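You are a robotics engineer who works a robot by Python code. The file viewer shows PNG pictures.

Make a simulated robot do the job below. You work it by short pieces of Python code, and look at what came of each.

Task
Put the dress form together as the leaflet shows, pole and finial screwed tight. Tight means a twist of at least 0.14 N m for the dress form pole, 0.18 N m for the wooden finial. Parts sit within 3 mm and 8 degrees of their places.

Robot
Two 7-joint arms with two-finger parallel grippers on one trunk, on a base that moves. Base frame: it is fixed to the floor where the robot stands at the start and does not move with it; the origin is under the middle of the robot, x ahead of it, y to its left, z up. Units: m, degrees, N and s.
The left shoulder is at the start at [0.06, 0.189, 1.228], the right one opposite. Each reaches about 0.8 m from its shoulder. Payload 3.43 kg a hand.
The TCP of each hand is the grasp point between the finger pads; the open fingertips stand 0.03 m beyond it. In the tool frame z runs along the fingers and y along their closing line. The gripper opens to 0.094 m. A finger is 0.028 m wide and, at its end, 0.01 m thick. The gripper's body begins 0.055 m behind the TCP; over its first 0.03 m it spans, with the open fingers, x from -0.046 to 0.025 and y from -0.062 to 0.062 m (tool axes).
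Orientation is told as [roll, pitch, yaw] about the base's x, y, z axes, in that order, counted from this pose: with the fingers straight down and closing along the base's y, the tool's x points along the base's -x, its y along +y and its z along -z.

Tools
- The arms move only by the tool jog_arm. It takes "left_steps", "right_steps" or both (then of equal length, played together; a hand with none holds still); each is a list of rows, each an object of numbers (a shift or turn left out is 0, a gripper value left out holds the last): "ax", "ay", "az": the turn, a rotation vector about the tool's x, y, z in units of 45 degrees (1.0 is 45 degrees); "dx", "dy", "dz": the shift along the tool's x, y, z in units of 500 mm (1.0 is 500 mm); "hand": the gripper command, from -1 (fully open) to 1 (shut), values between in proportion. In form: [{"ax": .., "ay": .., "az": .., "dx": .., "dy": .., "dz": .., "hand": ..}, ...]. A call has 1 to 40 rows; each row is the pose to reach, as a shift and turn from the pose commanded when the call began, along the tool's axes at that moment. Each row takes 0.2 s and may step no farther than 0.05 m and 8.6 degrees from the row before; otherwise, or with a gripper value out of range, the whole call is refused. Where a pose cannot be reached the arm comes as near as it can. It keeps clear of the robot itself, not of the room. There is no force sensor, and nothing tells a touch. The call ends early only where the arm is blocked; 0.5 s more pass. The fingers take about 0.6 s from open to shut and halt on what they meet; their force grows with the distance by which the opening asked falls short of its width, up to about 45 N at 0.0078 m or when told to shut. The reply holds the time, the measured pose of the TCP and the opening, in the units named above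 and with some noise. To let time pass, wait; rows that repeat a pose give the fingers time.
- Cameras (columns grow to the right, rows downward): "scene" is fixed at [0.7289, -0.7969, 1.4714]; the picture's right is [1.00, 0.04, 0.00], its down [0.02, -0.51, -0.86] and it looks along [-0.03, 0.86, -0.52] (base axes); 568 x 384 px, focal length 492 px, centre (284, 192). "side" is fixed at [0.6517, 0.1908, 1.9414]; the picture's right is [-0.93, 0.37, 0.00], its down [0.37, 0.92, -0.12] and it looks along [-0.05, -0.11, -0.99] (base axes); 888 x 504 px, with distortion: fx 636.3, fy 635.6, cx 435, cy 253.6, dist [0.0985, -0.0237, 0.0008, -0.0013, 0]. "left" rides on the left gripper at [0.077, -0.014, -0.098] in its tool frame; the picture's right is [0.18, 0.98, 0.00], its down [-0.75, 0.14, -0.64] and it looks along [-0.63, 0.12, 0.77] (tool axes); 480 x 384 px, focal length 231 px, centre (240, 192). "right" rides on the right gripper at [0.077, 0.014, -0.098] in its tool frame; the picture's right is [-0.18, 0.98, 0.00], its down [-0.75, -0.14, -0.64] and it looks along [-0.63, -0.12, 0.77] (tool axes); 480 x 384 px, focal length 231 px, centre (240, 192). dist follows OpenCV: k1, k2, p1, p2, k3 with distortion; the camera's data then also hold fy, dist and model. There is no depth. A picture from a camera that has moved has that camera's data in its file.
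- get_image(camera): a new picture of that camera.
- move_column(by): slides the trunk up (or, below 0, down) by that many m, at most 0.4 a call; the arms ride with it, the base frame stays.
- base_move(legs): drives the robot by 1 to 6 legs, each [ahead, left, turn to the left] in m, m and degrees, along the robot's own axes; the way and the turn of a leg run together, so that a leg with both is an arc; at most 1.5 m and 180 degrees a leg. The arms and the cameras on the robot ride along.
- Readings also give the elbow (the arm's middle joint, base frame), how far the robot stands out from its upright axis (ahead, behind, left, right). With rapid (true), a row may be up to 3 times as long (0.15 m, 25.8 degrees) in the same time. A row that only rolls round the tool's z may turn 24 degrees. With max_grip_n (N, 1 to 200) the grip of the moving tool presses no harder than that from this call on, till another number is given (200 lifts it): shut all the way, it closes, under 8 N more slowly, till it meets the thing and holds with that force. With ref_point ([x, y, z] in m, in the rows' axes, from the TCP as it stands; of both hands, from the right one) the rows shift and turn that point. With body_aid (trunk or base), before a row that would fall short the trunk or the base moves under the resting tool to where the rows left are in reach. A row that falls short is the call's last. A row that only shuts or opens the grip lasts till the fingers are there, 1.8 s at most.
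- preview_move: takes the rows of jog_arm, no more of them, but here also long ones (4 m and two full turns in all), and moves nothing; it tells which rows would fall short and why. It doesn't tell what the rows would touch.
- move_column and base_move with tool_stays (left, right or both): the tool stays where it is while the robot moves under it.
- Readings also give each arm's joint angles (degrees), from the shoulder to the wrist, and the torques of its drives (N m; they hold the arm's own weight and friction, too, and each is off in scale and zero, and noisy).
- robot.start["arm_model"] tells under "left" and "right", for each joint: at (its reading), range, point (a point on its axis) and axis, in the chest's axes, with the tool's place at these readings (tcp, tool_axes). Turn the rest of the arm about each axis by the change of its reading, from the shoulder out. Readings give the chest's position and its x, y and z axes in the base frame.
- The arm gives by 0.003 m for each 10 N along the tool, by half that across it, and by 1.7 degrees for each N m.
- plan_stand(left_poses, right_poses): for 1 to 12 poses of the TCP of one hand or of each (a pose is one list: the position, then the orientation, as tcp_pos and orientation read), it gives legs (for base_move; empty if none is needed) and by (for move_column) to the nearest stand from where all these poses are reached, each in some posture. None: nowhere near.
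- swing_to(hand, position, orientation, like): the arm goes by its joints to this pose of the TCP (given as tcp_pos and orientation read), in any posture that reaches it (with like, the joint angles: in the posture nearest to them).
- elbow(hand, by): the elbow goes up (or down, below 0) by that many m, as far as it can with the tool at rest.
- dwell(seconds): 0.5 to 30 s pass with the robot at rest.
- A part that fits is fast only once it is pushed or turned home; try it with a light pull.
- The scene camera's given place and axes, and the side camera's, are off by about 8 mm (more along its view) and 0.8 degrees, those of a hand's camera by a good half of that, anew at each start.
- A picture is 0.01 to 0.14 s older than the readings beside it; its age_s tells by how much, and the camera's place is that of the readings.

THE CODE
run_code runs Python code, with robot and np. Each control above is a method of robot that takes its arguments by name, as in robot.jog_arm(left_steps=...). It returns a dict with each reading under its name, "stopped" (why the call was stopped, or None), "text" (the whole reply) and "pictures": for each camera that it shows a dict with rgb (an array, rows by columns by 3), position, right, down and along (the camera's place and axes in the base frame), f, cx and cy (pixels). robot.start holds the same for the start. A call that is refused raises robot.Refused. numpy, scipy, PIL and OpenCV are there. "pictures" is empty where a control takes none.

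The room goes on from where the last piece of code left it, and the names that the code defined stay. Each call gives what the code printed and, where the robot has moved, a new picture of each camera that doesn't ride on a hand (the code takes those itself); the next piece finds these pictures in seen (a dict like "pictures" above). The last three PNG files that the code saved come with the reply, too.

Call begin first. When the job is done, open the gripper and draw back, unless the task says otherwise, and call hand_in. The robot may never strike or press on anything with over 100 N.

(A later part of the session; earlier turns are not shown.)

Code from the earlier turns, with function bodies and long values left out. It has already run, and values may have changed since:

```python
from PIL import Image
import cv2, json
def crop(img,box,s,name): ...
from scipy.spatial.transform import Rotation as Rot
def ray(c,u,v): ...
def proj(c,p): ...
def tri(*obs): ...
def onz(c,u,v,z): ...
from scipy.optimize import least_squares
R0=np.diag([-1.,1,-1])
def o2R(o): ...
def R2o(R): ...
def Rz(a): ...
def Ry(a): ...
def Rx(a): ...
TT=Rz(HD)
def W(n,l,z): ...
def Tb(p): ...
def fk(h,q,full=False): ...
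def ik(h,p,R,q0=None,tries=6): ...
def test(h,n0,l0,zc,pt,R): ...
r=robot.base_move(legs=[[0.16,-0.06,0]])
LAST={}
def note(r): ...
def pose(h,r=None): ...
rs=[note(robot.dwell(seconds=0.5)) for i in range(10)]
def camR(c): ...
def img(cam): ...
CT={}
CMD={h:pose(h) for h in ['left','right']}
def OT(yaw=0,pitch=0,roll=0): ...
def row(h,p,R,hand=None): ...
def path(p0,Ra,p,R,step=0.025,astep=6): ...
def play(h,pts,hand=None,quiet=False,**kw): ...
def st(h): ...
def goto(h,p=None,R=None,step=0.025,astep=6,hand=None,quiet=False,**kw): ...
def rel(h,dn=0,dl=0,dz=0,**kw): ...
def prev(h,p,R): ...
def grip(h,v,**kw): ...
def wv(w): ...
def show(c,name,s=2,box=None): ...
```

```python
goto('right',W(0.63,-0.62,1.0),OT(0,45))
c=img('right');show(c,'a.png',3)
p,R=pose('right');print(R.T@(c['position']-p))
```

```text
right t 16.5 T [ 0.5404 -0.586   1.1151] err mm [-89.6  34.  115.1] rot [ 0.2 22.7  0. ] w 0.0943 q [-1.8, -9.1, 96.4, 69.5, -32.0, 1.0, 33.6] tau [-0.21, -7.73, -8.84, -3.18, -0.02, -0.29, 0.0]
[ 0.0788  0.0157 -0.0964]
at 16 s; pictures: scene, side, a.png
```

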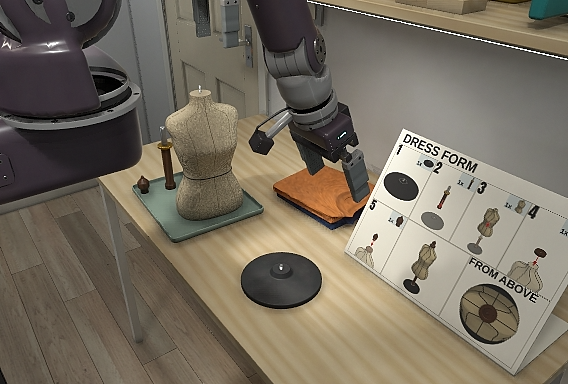

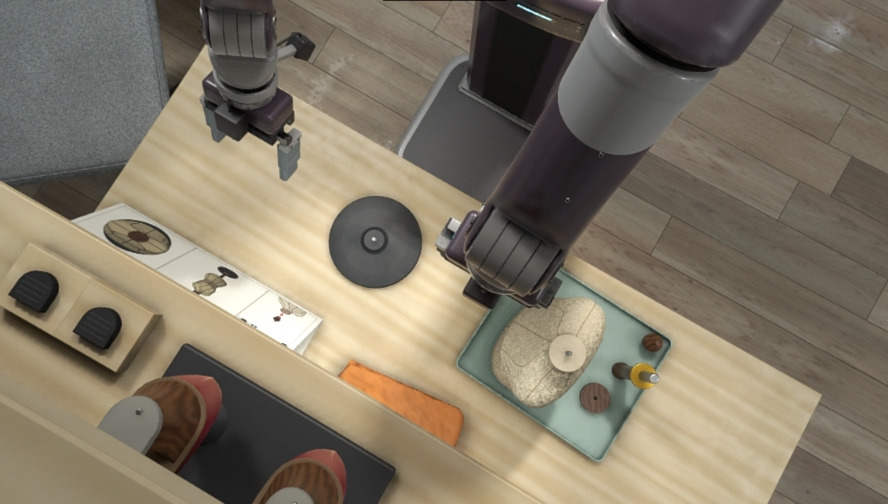

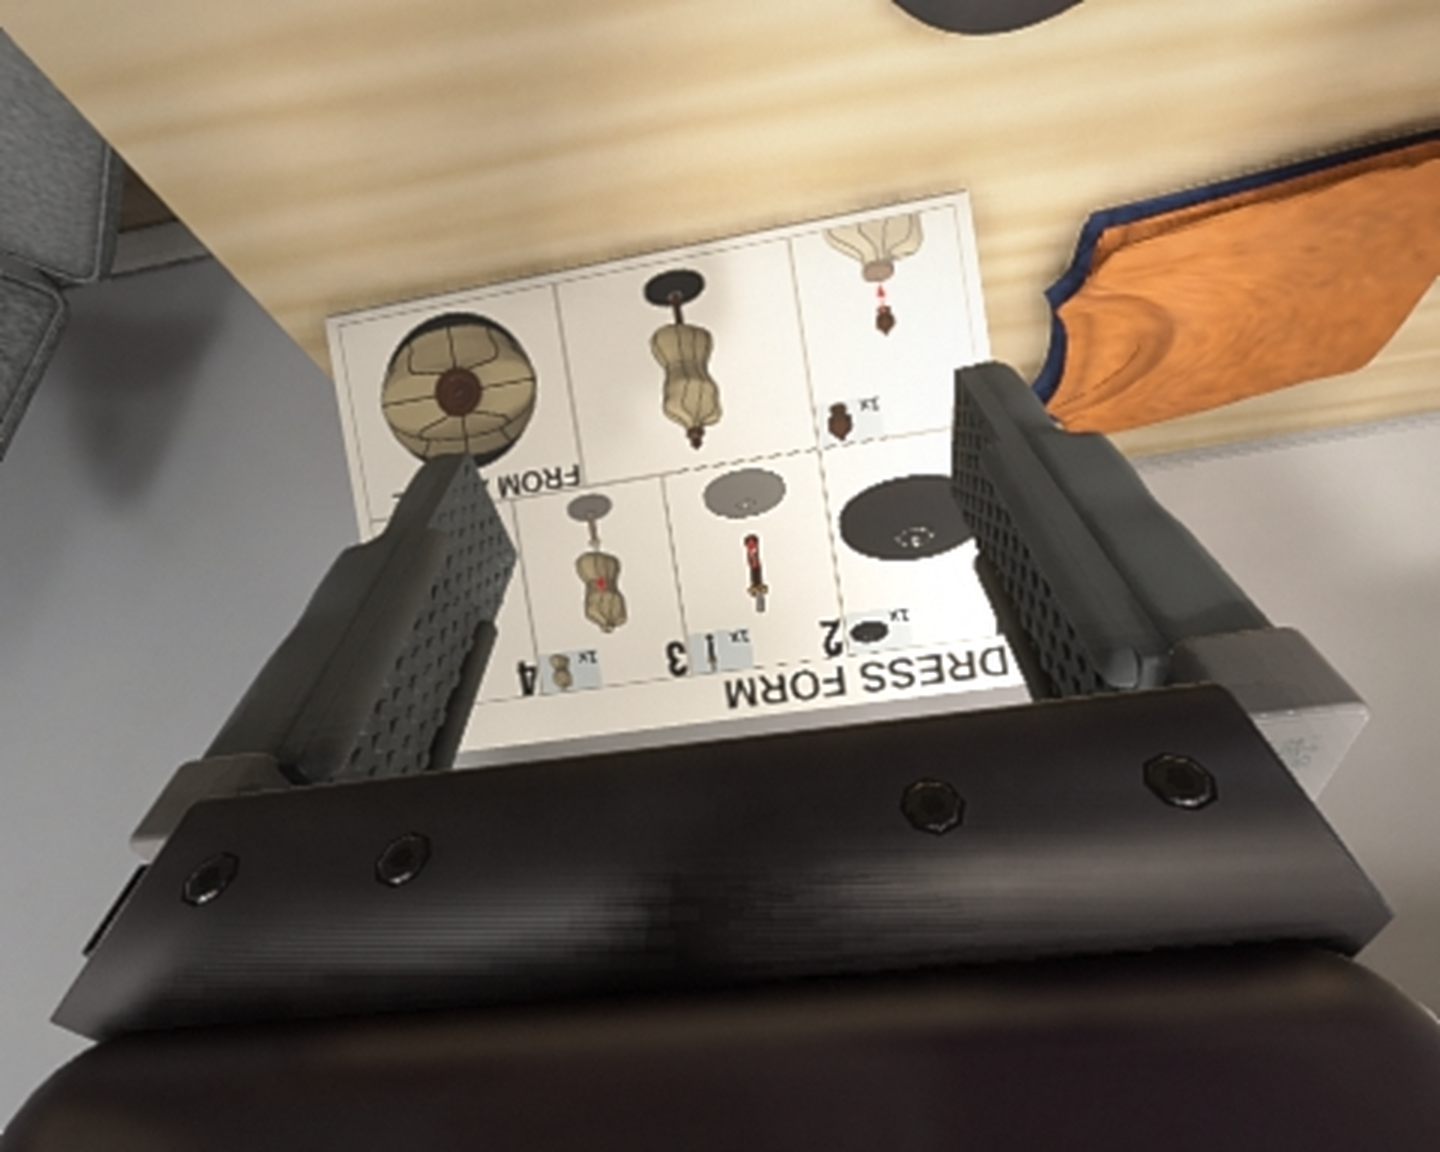

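```python
r=LAST['r'];print(r['text']);print(r.keys())
Image.fromarray(c['rgb']).crop((100,50,350,260)).rotate(180).resize((1500,1260),Image.LANCZOS).save('a.png')
```

```text
t: 16.5
left_tcp_pos: [0.574, 0.1511, 1.267]
left_orientation: [0.0, 0.1, 37.8]
left_grip_width: 0.0937
left_joint angles: [-2.7, 18.0, 17.6, 108.1, 0.0, 36.3, 2.6]
left_joint torques: [0.51, -11.69, -8.88, -4.48, 0.01, -0.16, 0.05]
left_elbow: [0.4183, 0.0423, 1.6703]
right_tcp_pos: [0.7864, -0.1304, 1.1151]
right_orientation: [0.2, -22.3, 37.8]
right_grip_width: 0.0943
right_joint angles: [-1.8, -9.1, 96.4, 69.5, -32.0, 1.0, 33.6]
right_joint torques: [-0.21, -7.73, -8.84, -3.18, -0.02, -0.29, 0.0]
right_elbow: [0.6162, -0.2658, 1.5391]
right hand out of reach, approached as far as the arm can: row 7 (row 7: joint 3 at its end (1 is at the shoulder); short by 0.024 m and 4.0 degrees)
right joints allow a turn about the tool's z of: [330.0, -330.0]
trunk travel left (down, up): [-0.982, 0.008]
robot x, y, heading: [0.3472, -0.2398, 37.7]
stands out: [0.465, 0.259, 0.263, 0.266]
chest position: [0.3502, -0.2405, 1.4108]
chest axes: [[0.7899, 0.6132, -0.0013], [-0.6132, 0.7899, 0.0], [0.0011, 0.0008, 1.0]]
dict_keys(['stopped', 'text', 't', 'left_tcp_pos', 'left_orientation', 'left_grip_width', 'left_joint angles', 'left_joint torques', 'left_elbow', 'right_tcp_pos', 'right_orientation', 'right_grip_width', 'right_joint angles', 'right_joint torques', 'right_elbow', 'right hand out of reach, approached as far as the arm can', "right joints allow a turn about the tool's z of", 'trunk travel left (down, up)', 'robot x, y, heading', 'stands out', 'chest position', 'chest axes', 'pictures'])
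at 16 s; pictures: a.png
```

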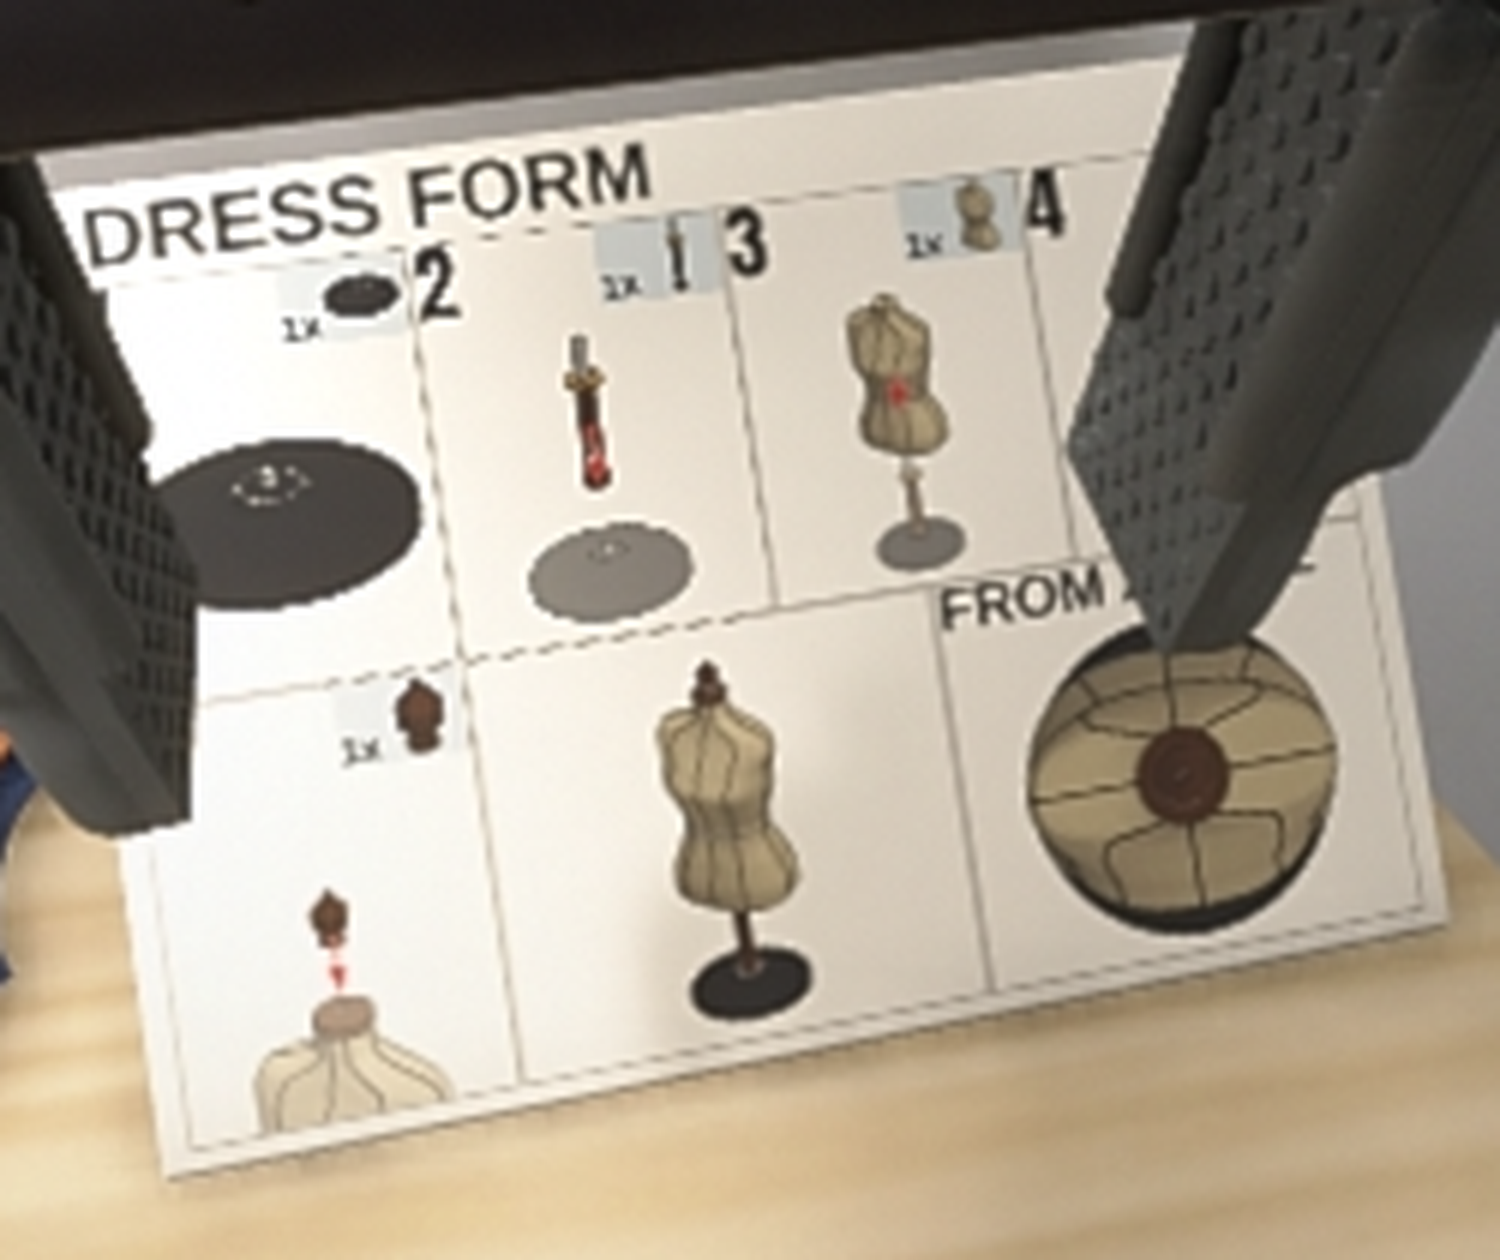

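```python
def play(h,pts,hand=None,quiet=False,**kw):
    for i in range(0,len(pts),40):
        ch=pts[i:i+40]
        r=note(robot.jog_arm(**{h+'_steps':[row(h,p,R,hand) for p,R in ch]},**kw))
        CMD[h]=ch[-1]
        if r['stopped'] or 'out of reach' in r['text']:
            print('STOPPED',r['stopped']);print(r['text']);CMD[h]=pose(h);raise RuntimeError('stopped')
    if not quiet: st(h)
    return r
def swing(h,p,R,like=None):
    kw={} if like is None else dict(like=[float(x) for x in like])
    r=note(robot.swing_to(hand=h,position=[float(x) for x in p],orientation=[float(x) for x in R2o(R)],**kw))
    CMD[h]=(np.array(p),R)
    if r['stopped']: print(r['text']);CMD[h]=pose(h)
    st(h)
def ikw(h,p,R,q0=None,tries=4,dz=0):
    r=LAST['r'];C=np.array(r['chest axes']).T;pc=np.array(r['chest position'])+[0,0,dz]
    e,q=ik(h,C.T@(np.array(p)-pc),C.T@R,q0,tries);return round(float(e),1),np.round(q,1)
def column(by,**kw):
    r=note(robot.move_column(by=by,**kw))
    for h in CMD:
        if kw.get('tool_stays') not in (h,'both'): CMD[h]=(CMD[h][0]+[0,0,by],CMD[h][1])
    if r['stopped']:print(r['text'])
    print('chest',r['chest position']);st('left');st('right')
CMD['right']=pose('right')
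p=W(0.46,-0.72,1.18);e,q=ikw('right',p,OT(0,0));print(e,q)
swing('right',p,OT(0,0),q)
goto('left',W(0.544,-0.427,1.20),OT(0))
column(-0.10)
goto('left',W(0.544,-0.427,1.0),OT(0))
c=img('left');show(c,'a.png',3)
```

```text
0.0 [ 24.7  18.6  31.7 114.2  -0.   15.5 -24.8]
right t 18.5 T [ 0.4609 -0.7207  1.18  ] err mm [ 0.9 -0.7  0. ] rot [-0.1  0.  -0.1] w 0.0943 q [24.8, 16.0, 38.4, 110.0, -0.3, 15.5, -24.5] tau [-0.47, -9.42, -7.61, -2.22, -0.03, 0.11, -0.01]
left t 21.3 T [ 0.5447 -0.4276  1.2001] err mm [ 0.7 -0.6  0.1] rot [ 0.1  0.1 -0.1] w 0.0937 q [-30.5, 31.1, 26.0, 89.4, 0.0, 33.5, 30.4] tau [0.82, -15.12, -9.64, -3.98, 0.02, -0.21, 0.07]
chest [0.3499, -0.2409, 1.3216]
left t 23.1 T [ 0.5441 -0.4264  1.102 ] err mm [0.1 0.6 2. ] rot [ 0.   0.1 -0.1] w 0.0937 q [-30.4, 31.0, 26.2, 89.4, 0.0, 33.4, 30.4] tau [0.86, -14.34, -9.66, -4.18, 0.05, -0.15, 0.04]
right t 23.1 T [ 0.4586 -0.7199  1.0821] err mm [-1.4  0.1  2.1] rot [-0.1  0.  -0.1] w 0.0943 q [24.8, 15.4, 38.6, 110.1, -0.6, 15.8, -24.3] tau [-0.02, -9.24, -7.36, -2.12, 0.0, 0.01, -0.02]
left t 24.4 T [ 0.5448 -0.424   1.0021] err mm [0.8 3.  2.1] rot [ 0.1  0.2 -0.1] w 0.0937 q [-30.4, 44.4, 30.2, 82.4, 0.0, 23.0, 30.3] tau [0.43, -15.82, -9.02, -3.13, 0.0, -0.26, 0.09]
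at 24 s; pictures: scene, side, a.png
```

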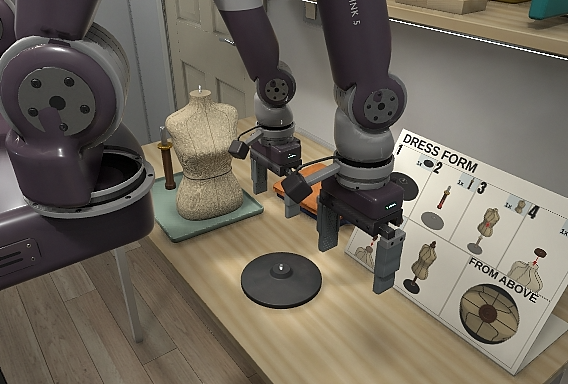

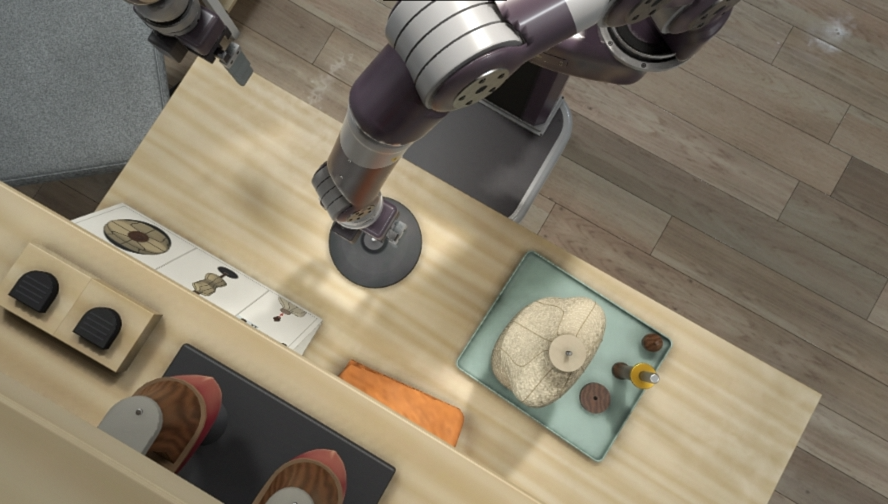

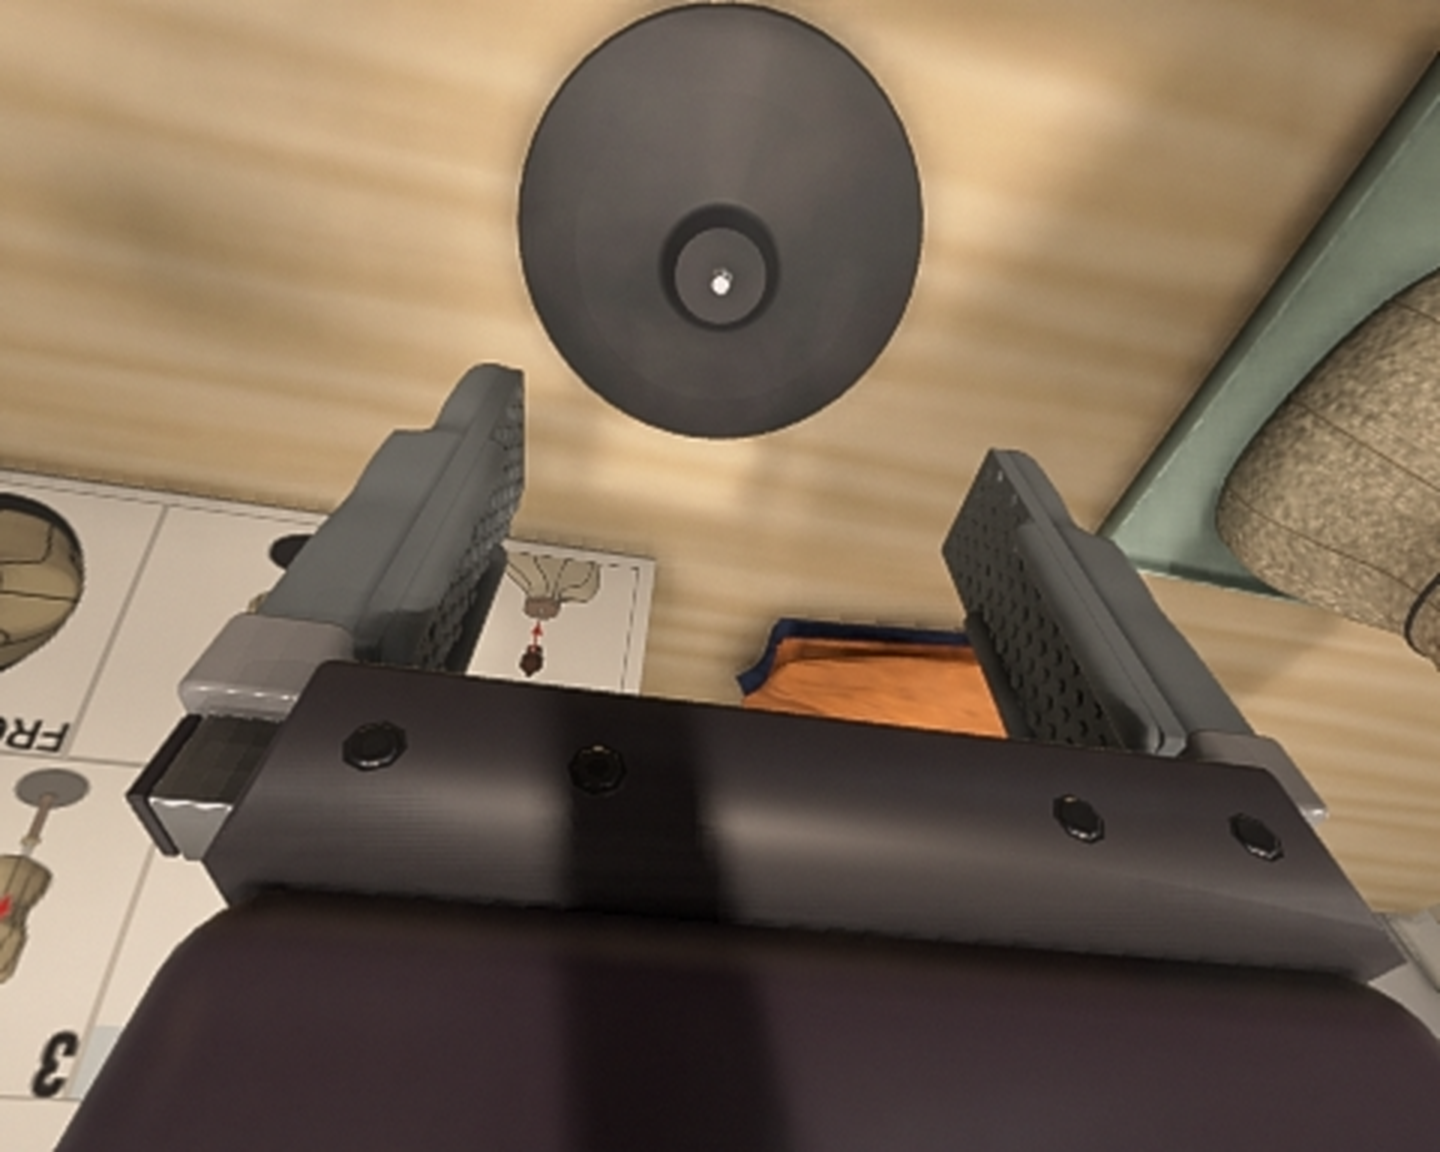

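```python
def meas(h,n=4):
    rs=[note(robot.dwell(seconds=0.5)) for i in range(n+1)][1:]
    p=np.mean([x[h+'_tcp_pos'] for x in rs],0)
    R=Rot.from_matrix([o2R(x[h+'_orientation']) for x in rs]).mean().as_matrix()
    LAST['tau']={k:np.mean([x[k+'_joint torques'] for x in rs],0) for k in ['left','right']}
    LAST['q']={k:np.mean([x[k+'_joint angles'] for x in rs],0) for k in ['left','right']}
    return p,R
def sync(h,n=4):
    CMD[h]=meas(h,n);return CMD[h]
def shot(h,n=4):
    p,R=meas(h,n);c=img(h);c['p']=p;c['R']=R;c['h']=h;return c
sync('left')
CAL=[]
def yawto(h,y0,y1,p=None):
    p=CMD[h][0] if p is None else p
    n=int(np.ceil(abs(y1-y0)/15));return play(h,[(p,OT(y0+(y1-y0)*k/n)) for k in range(1,n+1)],quiet=True)
B=W(0.544,-0.427,0)
goto('left',B+[0,0,1.0],OT(0));CAL.append(shot('left'))
y=0
for y1 in [90,-90,-180]:
    for ym in np.linspace(y,y1,int(abs(y1-y)/90)+1)[1:]: yawto('left',y,ym);y=ym
    st('left');CAL.append(shot('left'))
goto('left',B+[0,0,0.88]);CAL.append(shot('left'))
for y1 in [-90,0,90]:
    yawto('left',y,y1);y=y1;st('left');CAL.append(shot('left'))
yawto('left',90,0)
for c in CAL: print(c['R'].T@(c['position']-c['p']),Tb(c['p']))
Image.fromarray(np.vstack([np.hstack([c['rgb'] for c in CAL[i:i+4]]) for i in (0,4)])).save('a.png')
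```

```text
left t 28.1 T [ 0.545  -0.4279  1.0019] err mm [ 1.  -0.9  1.9] rot [ 0.   0.1 -0.1] w 0.0937 q [-30.6, 44.8, 30.0, 81.9, 0.0, 23.3, 30.5] tau [0.82, -16.29, -9.49, -3.15, 0.04, -0.06, 0.06]
left t 32.3 T [ 0.5436 -0.4269  1.0034] err mm [-0.4  0.1  3.4] rot [0.2 0.  0.2] w 0.0937 q [-30.7, 44.4, 30.5, 81.7, -0.4, 23.4, 121.2] tau [0.41, -15.8, -9.58, -3.77, -0.02, -0.15, 0.12]
left t 38.1 T [ 0.5434 -0.4287  1.0012] err mm [-0.6 -1.7  1.2] rot [-0.2  0.2 -0.2] w 0.0937 q [-30.5, 43.9, 31.2, 81.5, 0.6, 23.3, -60.1] tau [0.57, -16.37, -9.19, -3.07, -0.04, -0.22, 0.1]
left t 42.2 T [ 0.5437 -0.4283  1.0013] err mm [-0.3 -1.3  1.3] rot [-0.  -0.2 -0.1] w 0.0937 q [-30.6, 43.6, 31.6, 81.5, -0.5, 22.9, -148.9] tau [0.74, -15.85, -9.74, -3.02, 0.08, -0.16, 0.11]
left t 46.2 T [ 0.5456 -0.4275  0.8802] err mm [ 1.6 -0.5  0.2] rot [ 0.2 -0.2  0.3] w 0.0937 q [-30.7, 65.6, 31.1, 65.8, -0.6, 17.1, -148.4] tau [0.9, -17.15, -8.49, -2.78, -0.02, -0.23, 0.01]
left t 50.3 T [ 0.5445 -0.4266  0.8812] err mm [0.5 0.4 1.2] rot [ 0.2 -0.1  0.1] w 0.0937 q [-30.6, 65.3, 31.3, 65.9, -0.4, 17.3, -58.7] tau [0.14, -16.3, -9.04, -3.21, 0.02, -0.05, 0.04]
left t 54.5 T [ 0.5457 -0.4278  0.8807] err mm [ 1.7 -0.8  0.7] rot [0.1 0.  0.1] w 0.0937 q [-30.7, 65.3, 31.4, 65.6, -0.3, 17.6, 31.2] tau [0.62, -16.86, -8.76, -2.95, 0.09, -0.22, 0.05]
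left t 58.6 T [ 0.5447 -0.4276  0.883 ] err mm [ 0.7 -0.6  3. ] rot [-0.   0.1  0.3] w 0.0937 q [-30.5, 65.1, 31.8, 65.3, 0.2, 17.8, 120.7] tau [0.94, -16.86, -9.04, -3.34, 0.11, -0.29, 0.07]
[ 0.0763 -0.0142 -0.0972] [ 0.5435 -0.4269  1.0029]
[ 0.0769 -0.0155 -0.0974] [ 0.5436 -0.427   1.0034]
[ 0.0782 -0.0155 -0.0991] [ 0.5432 -0.4287  1.0013]
[ 0.0758 -0.0173 -0.0993] [ 0.5438 -0.4284  1.0013]
[ 0.0773 -0.0137 -0.0986] [ 0.5455 -0.4273  0.8805]
[ 0.0769 -0.0134 -0.099 ] [ 0.5445 -0.4266  0.8812]
[ 0.0774 -0.0134 -0.0976] [ 0.5434 -0.4281  0.8816]
[ 0.0757 -0.0141 -0.0973] [ 0.5447 -0.4276  0.883 ]
at 63 s; pictures: scene, side, a.png
```

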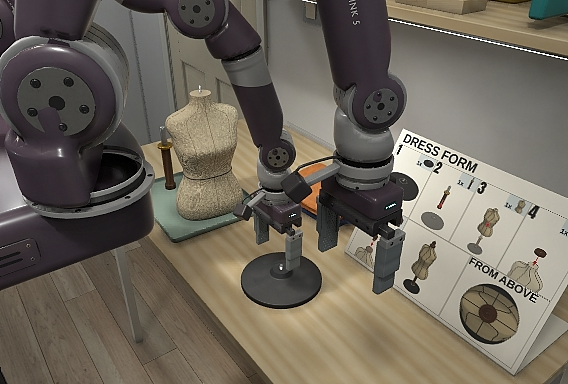

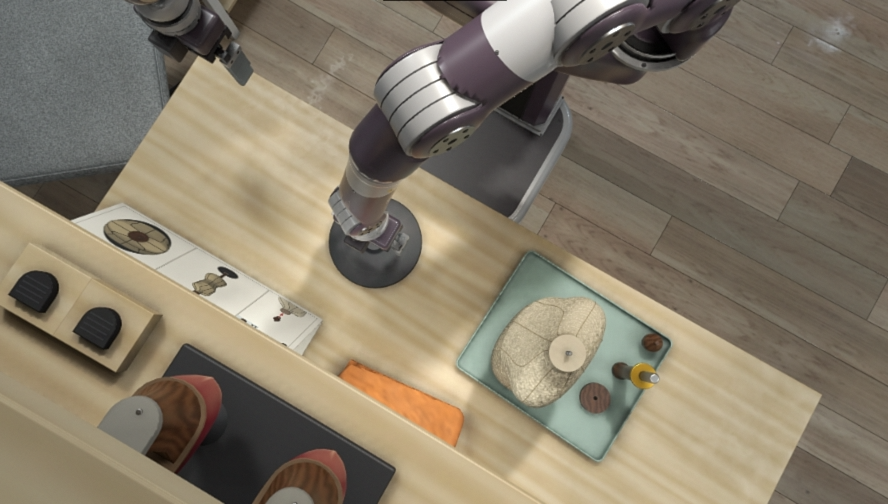

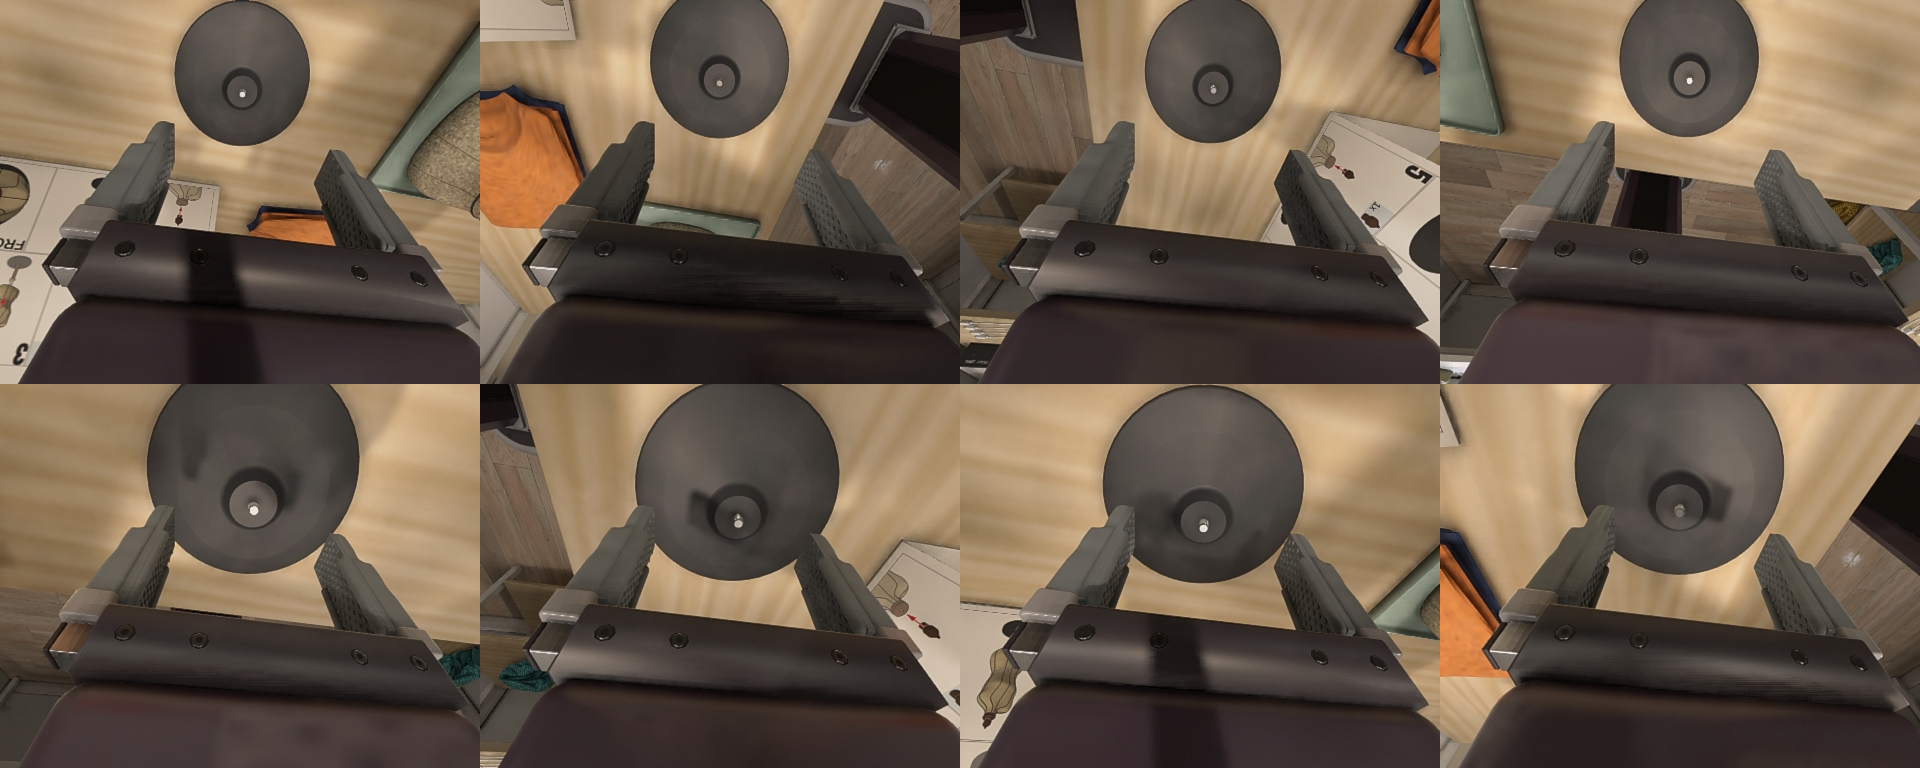

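```python
B=W(0.550,-0.427,0)
for (dn,dl,z,R) in [(0.06,0,0.95,OT(0)),(-0.02,0.11,0.98,OT(0)),(0.02,-0.10,0.98,OT(0)),(-0.09,0,0.95,OT(0)),(-0.02,0,0.90,OT(0,-0)@Rx(20)),(0.0,0.0,0.90,OT(0)@Rx(-20)),(0.03,0,0.90,OT(0,-20))]:
    goto('left',B+W(dn,dl,z),R);CAL.append(shot('left'))
goto('left',B+[0,0,0.98],OT(0))
ims=[c['rgb'] for c in CAL[8:]]+[CAL[0]['rgb']*0]
Image.fromarray(np.vstack([np.hstack(ims[i:i+4]) for i in (0,4)])).save('a.png')
show(CAL[6],'b.png',10,(200,90,290,180))
```

```text
left t 64.0 T [ 0.6085 -0.4282  0.9532] err mm [-1.5 -1.2  3.2] rot [0.1 0.2 0.3] w 0.0937 q [-26.6, 61.2, 25.3, 62.2, 0.2, 31.3, 26.7] tau [0.07, -17.63, -9.7, -4.15, -0.04, -0.24, 0.14]
left t 68.2 T [ 0.5312 -0.3152  0.9809] err mm [1.2 1.8 0.9] rot [-0.1 -0.   0.1] w 0.0937 q [-16.0, 38.9, 39.8, 88.4, 0.6, 12.8, 15.7] tau [0.74, -14.92, -8.81, -2.43, -0.01, -0.11, 0.1]
left t 73.2 T [ 0.5686 -0.527   0.9811] err mm [-1.4 -0.   1.1] rot [ 0.  -0.1  0.3] w 0.0937 q [-39.2, 60.4, 22.8, 60.1, -0.1, 36.5, 39.7] tau [0.73, -18.36, -10.59, -4.13, 0.0, -0.23, 0.1]
left t 77.7 T [ 0.4595 -0.4274  0.9521] err mm [-0.5 -0.4  2.1] rot [ 0.  -0.2  0.3] w 0.0937 q [-37.7, 43.1, 40.8, 88.4, -0.5, 7.4, 38.5] tau [0.53, -14.14, -8.33, -2.04, 0.02, -0.07, 0.09]
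left t 81.5 T [ 0.5285 -0.4286  0.9031] err mm [-1.5 -1.6  3.1] rot [-0.2  0.1  0.2] w 0.0937 q [-22.4, 43.4, 74.0, 40.8, 54.7, 23.0, -28.6] tau [0.7, -14.65, -8.26, -3.89, 0.17, 0.06, 0.02]
left t 85.9 T [ 0.5504 -0.4281  0.9023] err mm [ 0.4 -1.1  2.3] rot [ 0.1 -0.2  0.1] w 0.0937 q [-37.7, 69.2, 30.8, 51.9, -23.4, 43.0, 57.3] tau [0.41, -17.75, -9.02, -3.65, -0.18, 0.1, 0.1]
left t 89.9 T [ 0.5803 -0.4275  0.9012] err mm [ 0.3 -0.5  1.2] rot [-0.1 -0.2  0. ] w 0.0937 q [-24.5, 85.6, 6.8, 50.6, 9.9, 55.4, 17.6] tau [0.53, -19.23, -9.71, -3.69, 0.11, 0.15, 0.11]
left t 93.8 T [ 0.5502 -0.4266  0.9811] err mm [0.2 0.4 1.1] rot [-0.1 -0.1 -0. ] w 0.0937 q [-30.1, 57.8, 11.7, 91.3, 0.1, 18.9, 30.1] tau [0.47, -16.41, -9.38, -3.19, 0.0, -0.13, 0.04]
at 94 s; pictures: scene, side, a.png, b.png
```

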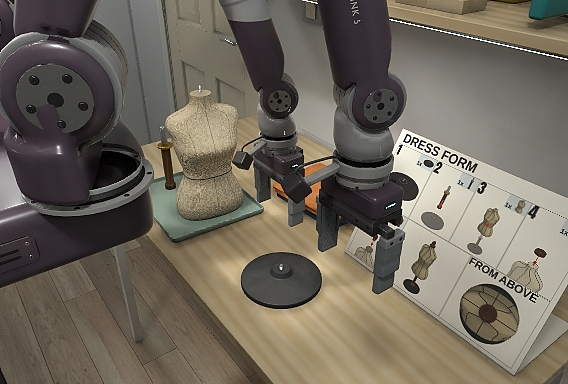

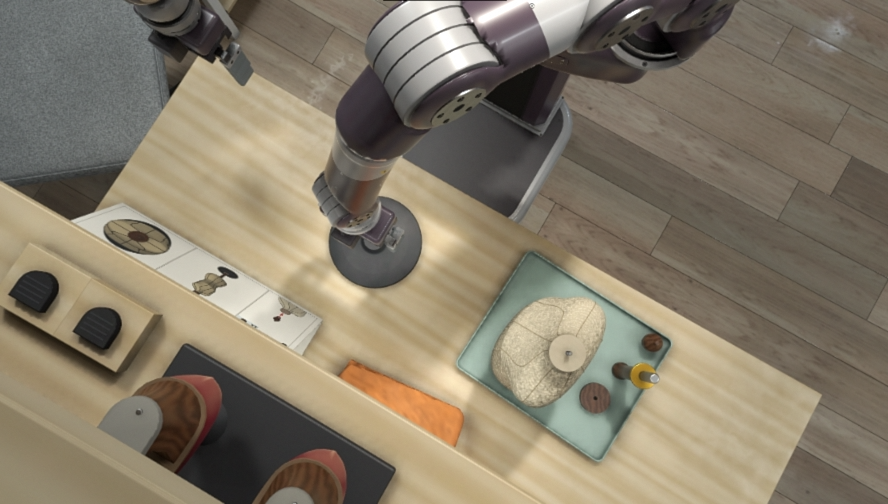

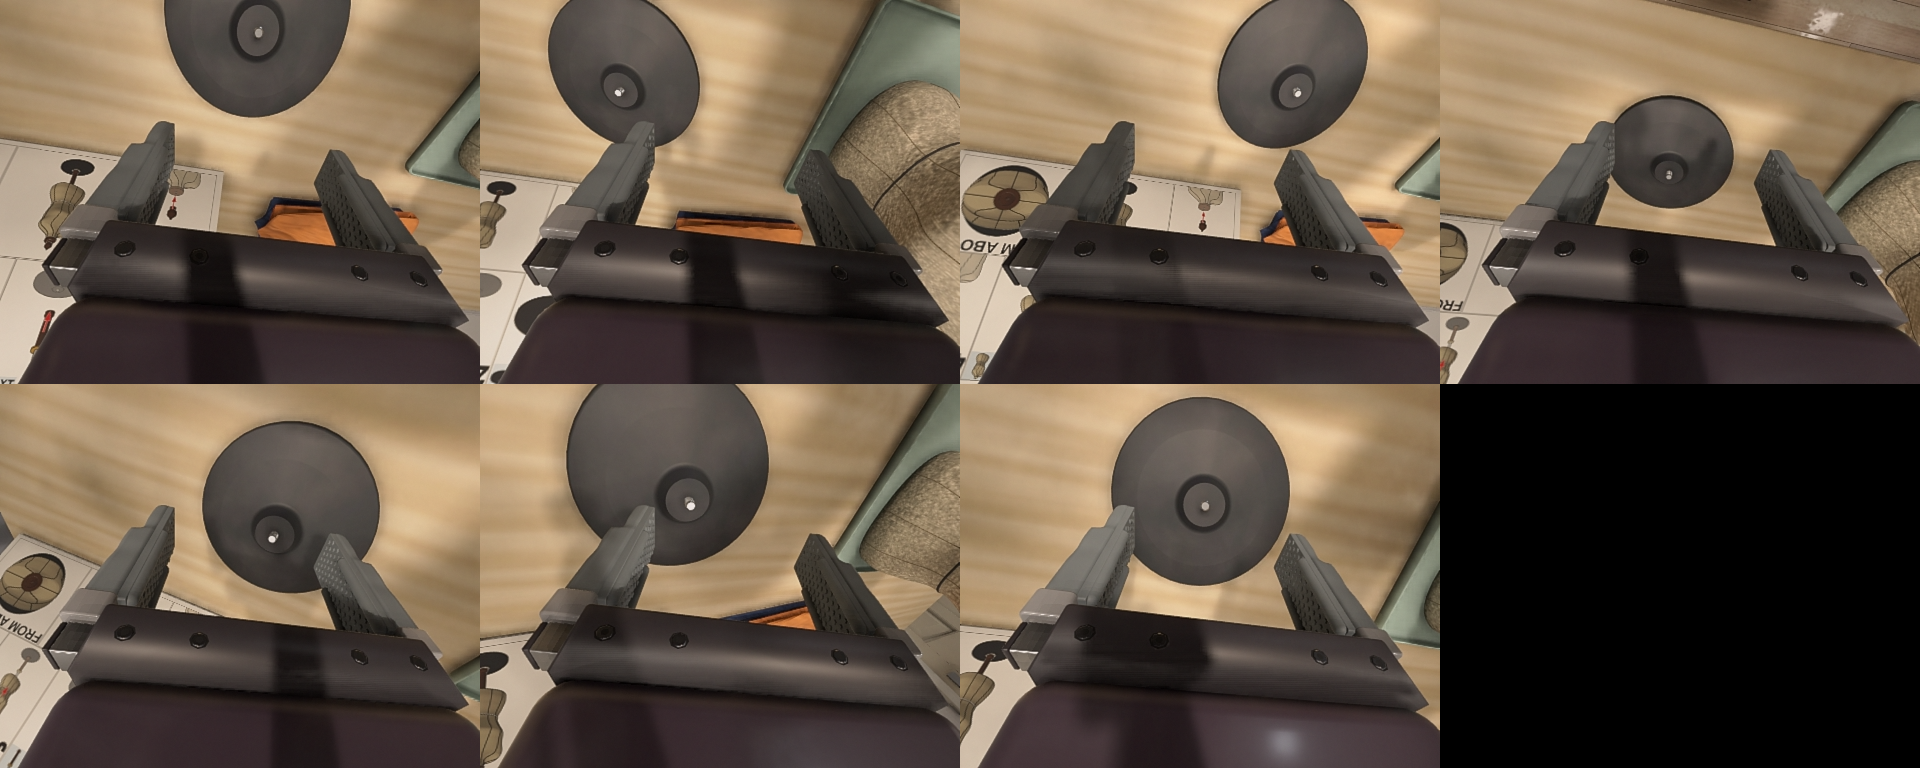

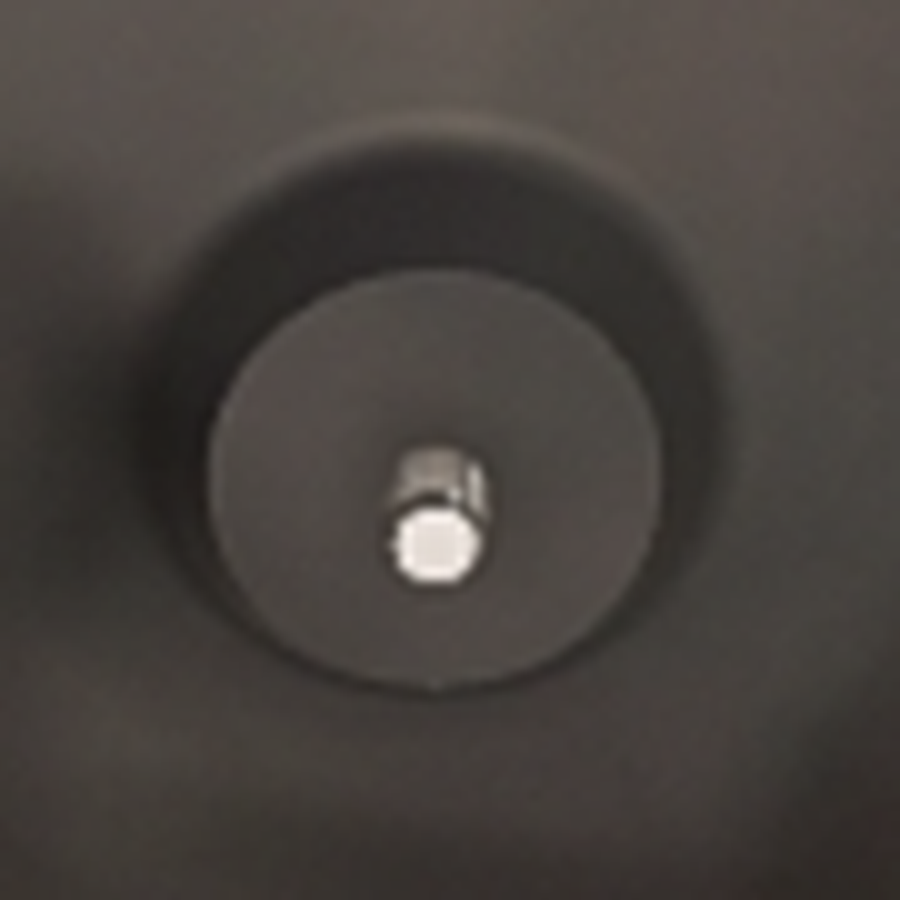

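```python
from scipy.ndimage import map_coordinates, gaussian_filter1d
def nomcam(h):
    s=1 if h=='left' else -1
    t=np.array([0.077,-0.014*s,-0.098])
    Rs=[c['R'].T@camR(c) for c in CAL if c['h']==h]
    return t,Rot.from_matrix(np.array(Rs)).mean().as_matrix()
NOM={'left':nomcam('left')}
DC={'left':np.zeros(6),'right':np.zeros(6)}
def cc(c,d=None,p=None,R=None):
    h=c['h'];d=DC[h] if d is None else d;t,Rc=NOM[h]
    p=c['p'] if p is None else p;R=c['R'] if R is None else R
    M=R@Rot.from_rotvec(d[3:]).as_matrix()@Rc
    return dict(position=p+R@(t+d[:3]),right=M[:,0],down=M[:,1],along=M[:,2],f=c['f'],cx=c['cx'],cy=c['cy'],rgb=c['rgb'])
def rays(c,uv):
    uv=np.array(uv,float)
    if 'dist' in c:
        K=np.array([[c['f'],0,c['cx']],[0,c['fy'],c['cy']],[0,0,1]])
        xy=cv2.undistortPoints(uv[:,None,:],K,np.array(c['dist'],float))[:,0]
    else: xy=(uv-[c['cx'],c['cy']])/c['f']
    d=np.c_[xy,np.ones(len(xy))]@camR(c).T
    return d/np.linalg.norm(d,axis=1,keepdims=True)
def circ(ctr,r,n=72,R=np.eye(3)):
    a=np.linspace(0,2*np.pi,n,endpoint=False);return np.array(ctr)+(np.c_[r*np.cos(a),r*np.sin(a),0*a])@R.T
def samp(g,uv): return map_coordinates(g,[uv[...,1]-0.5,uv[...,0]-0.5],order=1,mode='nearest')
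def edges(g,uv,nrm,w=8,sign=1,thr=8):
    s=np.arange(-w,w+.01,0.25);out=[]
    for p,n in zip(uv,nrm):
        pts=p+s[:,None]*n
        if pts.min()<1.5 or pts[:,0].max()>g.shape[1]-1.5 or pts[:,1].max()>g.shape[0]-1.5: continue
        v=samp(g,pts);d=gaussian_filter1d(v,2.5,order=1,mode='nearest')*4
        d=np.abs(d) if sign==0 else d*sign
        i=np.argmax(d)
        if d[i]<thr or i in(0,len(s)-1):continue
        o=0.5*(d[i-1]-d[i+1])/(d[i-1]-2*d[i]+d[i+1]);out.append(p+(s[i]+o*.25)*n)
    return np.array(out).reshape(-1,2)
def outn(uv):
    t=np.roll(uv,-1,0)-np.roll(uv,1,0);n=np.c_[t[:,1],-t[:,0]];n/=np.linalg.norm(n,axis=1,keepdims=True)
    return n*np.sign(np.sum(n*(uv-uv.mean(0))))
def cylres(c,uv,xy,r,z0,z1):
    d=rays(c,uv);o=c['position']
    t0=(z0-o[2])/d[:,2];t1=(z1-o[2])/d[:,2]
    ts=np.clip(((np.array(xy)-o[:2])*d[:,:2]).sum(1)/(d[:,:2]**2).sum(1),np.minimum(t0,t1),np.maximum(t0,t1))
    return (np.linalg.norm(o[:2]+ts[:,None]*d[:,:2]-xy,axis=1)-r)*c['f']/ts
def gray(c): return c['rgb'].astype(float).mean(2)
def fingmask(h):
    m=np.zeros((384,480),np.uint8)
    for poly in [[(158,116),(179,118),(179,200),(170,230),(50,230),(125,138)],[(327,145),(345,146),(378,180),(450,265),(330,265),(310,183)],[(0,215),(480,250),(480,384),(0,384)]]:
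        cv2.fillPoly(m,[np.array([(x if h=='left' else 480-x,y) for x,y in poly],np.int32)],1)
    return cv2.dilate(m,np.ones((9,9),np.uint8))
def blob(g,uv,r=6):
    x,y=int(uv[0]),int(uv[1]);s=g[y-r:y+r+1,x-r:x+r+1];sm=cv2.GaussianBlur(s,(0,0),1.2)
    th=(sm.max()+np.median(s))/2;m=(s>th).astype(np.uint8);m=cv2.morphologyEx(m,cv2.MORPH_OPEN,np.ones((3,3),np.uint8))
    n,lab=cv2.connectedComponents(m);k=lab.flat[np.argmax(sm)];yy,xx=np.nonzero(lab==k)
    return np.array([xx.mean()+x-r+.5,yy.mean()+y-r+.5])
X=dict(xy=W(0.550,-0.427,0)[:2],R=0.086,z0=0.768,z1=0.778,rb=0.0185,zb=0.80,zs=0.815)
def extract(c,w):
    k=cc(c);g=c['rgb'][...,0].astype(float);fm=fingmask(c['h'])
    uv=proj(k,circ([*X['xy'],(X['z0']+X['z1'])/2],X['R']));e=edges(g,uv,outn(uv),w,1,15)
    c['rim']=e[fm[e[:,1].astype(int),e[:,0].astype(int)]==0]
    uv=proj(k,circ([*X['xy'],X['zb']],X['rb'],36));c['boss']=edges(gray(c),uv,outn(uv),3,-1,2.5)
    c['stud']=blob(gray(c),proj(k,[*X['xy'],X['zs']])[0])
def fitall(CL,h,useb=True,freeX=True):
    def unpack(v): return v[:6],(dict(xy=v[6:8],R=v[8],z0=v[9],z1=v[10],rb=v[11],zb=v[12],zs=v[13]) if freeX else X)
    def f(v,det=False):
        d,x=unpack(v);out=[]
        for c in CL:
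            k=cc(c,d);a=[cylres(k,c['rim'],x['xy'],x['R'],x['z0'],x['z1'])]
            if useb: a+=[cylres(k,c['boss'],x['xy'],x['rb'],x['zb'],x['zb'])*.7,(proj(k,[*x['xy'],x['zs']])[0]-c['stud'])*2]
            if det: print(len(c['rim']),np.round([np.sqrt(np.mean(b**2)) for b in a],2),np.round(a[-1][-2:]/2,2))
            out+=a
        return np.concatenate(out+[d[:3]/0.005,d[3:]/0.01])
    v0=np.r_[DC[h],X['xy'],[X[k] for k in ['R','z0','z1','rb','zb','zs']]] if freeX else DC[h]
    r=least_squares(f,v0,loss='soft_l1',f_scale=0.7,x_scale=0.001);d,x=unpack(r.x);DC[h]=d;X.update(x)
    print('d',d[:3]*1000,np.degrees(d[3:]),Tb([*X['xy'],0]),{k:np.round(v,4) for k,v in X.items()});return lambda:f(r.x,True)
for w,ub in [(12,False),(6,False),(5,True),(5,True)]:
    for c in CAL: extract(c,w)
    rep=fitall(CAL,'left',ub)
rep();
```

```text
d [-2.989  -4.8573 -0.3243] [0.3045 0.2355 0.3341] [ 0.5521 -0.4299  0.    ] {'xy': array([ 0.6998, -0.    ]), 'R': np.float64(0.0846), 'z0': np.float64(0.7815), 'z1': np.float64(0.7883), 'rb': np.float64(0.0185), 'zb': np.float64(0.8), 'zs': np.float64(0.815)}
d [-3.1413 -5.116  -0.2834] [0.264  0.2553 0.3218] [ 0.5522 -0.4299  0.    ] {'xy': array([ 0.6998, -0.    ]), 'R': np.float64(0.0847), 'z0': np.float64(0.7814), 'z1': np.float64(0.7883), 'rb': np.float64(0.0185), 'zb': np.float64(0.8), 'zs': np.float64(0.815)}
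d [-3.2355 -5.2465 -0.3171] [0.2587 0.2946 0.3195] [ 0.5522 -0.4299  0.    ] {'xy': array([ 0.6998, -0.0001]), 'R': np.float64(0.0847), 'z0': np.float64(0.7814), 'z1': np.float64(0.7881), 'rb': np.float64(0.0181), 'zb': np.float64(0.8101), 'zs': np.float64(0.8205)}
d [-3.233  -5.1899 -0.4313] [0.2607 0.2865 0.3328] [ 0.5522 -0.4299  0.    ] {'xy': array([ 0.6998, -0.    ]), 'R': np.float64(0.0847), 'z0': np.float64(0.7814), 'z1': np.float64(0.7883), 'rb': np.float64(0.018), 'zb': np.float64(0.8122), 'zs': np.float64(0.8207)}
64 [0.39 0.29 1.08] [-0.76  0.07]
58 [0.34 0.34 1.51] [-0.48 -0.95]
61 [0.61 0.4  1.26] [ 0.53 -0.71]
56 [0.43 0.31 0.87] [-0.61 -0.08]
46 [0.59 0.42 0.83] [0.19 0.55]
47 [0.45 0.42 1.24] [-0.84  0.26]
50 [0.33 0.19 0.67] [ 0.39 -0.27]
47 [0.72 0.39 7.91] [-1.04  5.49]
42 [0.3  0.13 0.55] [-0.14  0.36]
48 [0.43 0.26 0.57] [-0.39 -0.1 ]
55 [0.55 0.31 0.85] [-0.2   0.56]
55 [0.62 0.47 0.97] [ 0.67 -0.14]
61 [0.35 0.29 0.82] [0.58 0.04]
48 [0.5  0.32 1.47] [ 0.16 -1.03]
60 [0.24 0.27 1.1 ] [-0.67 -0.4 ]
at 94 s; pictures: none, as the robot has not moved
```

```python
STUD=np.array([*X['xy'],X['zs']])
goto('left',W(0.53,-0.427,1.19),OT(0))
TOR=[]
goto('left',W(0.55,-0.087,1.19),OT(0));TOR.append(shot('left'))
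yawto('left',0,-90);TOR.append(shot('left'))
goto('left',W(0.53,0.08,1.19));TOR.append(shot('left'))
goto('left',W(0.53,0.08,1.03));TOR.append(shot('left'))
Image.fromarray(np.vstack([np.hstack([c['rgb'] for c in TOR[i:i+2]]) for i in (0,2)])).resize((1920,1536),Image.LANCZOS).save('a.png')
```

```text
left t 96.3 T [ 0.5289 -0.4274  1.1925] err mm [-1.1 -0.4  2.5] rot [-0.1 -0.1  0.1] w 0.0937 q [-31.6, 28.4, 5.1, 104.8, 0.1, 41.4, 31.7] tau [-0.01, -14.36, -9.0, -4.41, -0.01, -0.17, 0.09]
left t 100.2 T [ 0.5481 -0.0888  1.1906] err mm [-1.9 -1.8  0.6] rot [-0.1 -0.1 -0. ] w 0.0937 q [19.6, 24.5, 8.5, 107.8, 0.3, 39.2, -19.7] tau [0.81, -13.18, -9.09, -5.23, 0.01, -0.14, 0.02]
left t 109.5 T [0.5279 0.0815 1.1881] err mm [-2.1  1.5 -1.9] rot [-0.2 -0.1  0.1] w 0.0937 q [41.3, 35.6, 6.2, 89.7, 0.1, 48.4, -131.2] tau [0.28, -15.27, -10.27, -5.06, 0.0, -0.12, 0.11]
left t 113.9 T [0.5265 0.0806 1.0279] err mm [-3.5  0.6 -2.1] rot [-0.3 -0.   0.1] w 0.0937 q [41.4, 52.3, 14.2, 83.8, 0.3, 29.7, -131.5] tau [0.5, -17.33, -9.55, -3.72, 0.0, -0.27, 0.12]
at 116 s; pictures: scene, side, a.png
```

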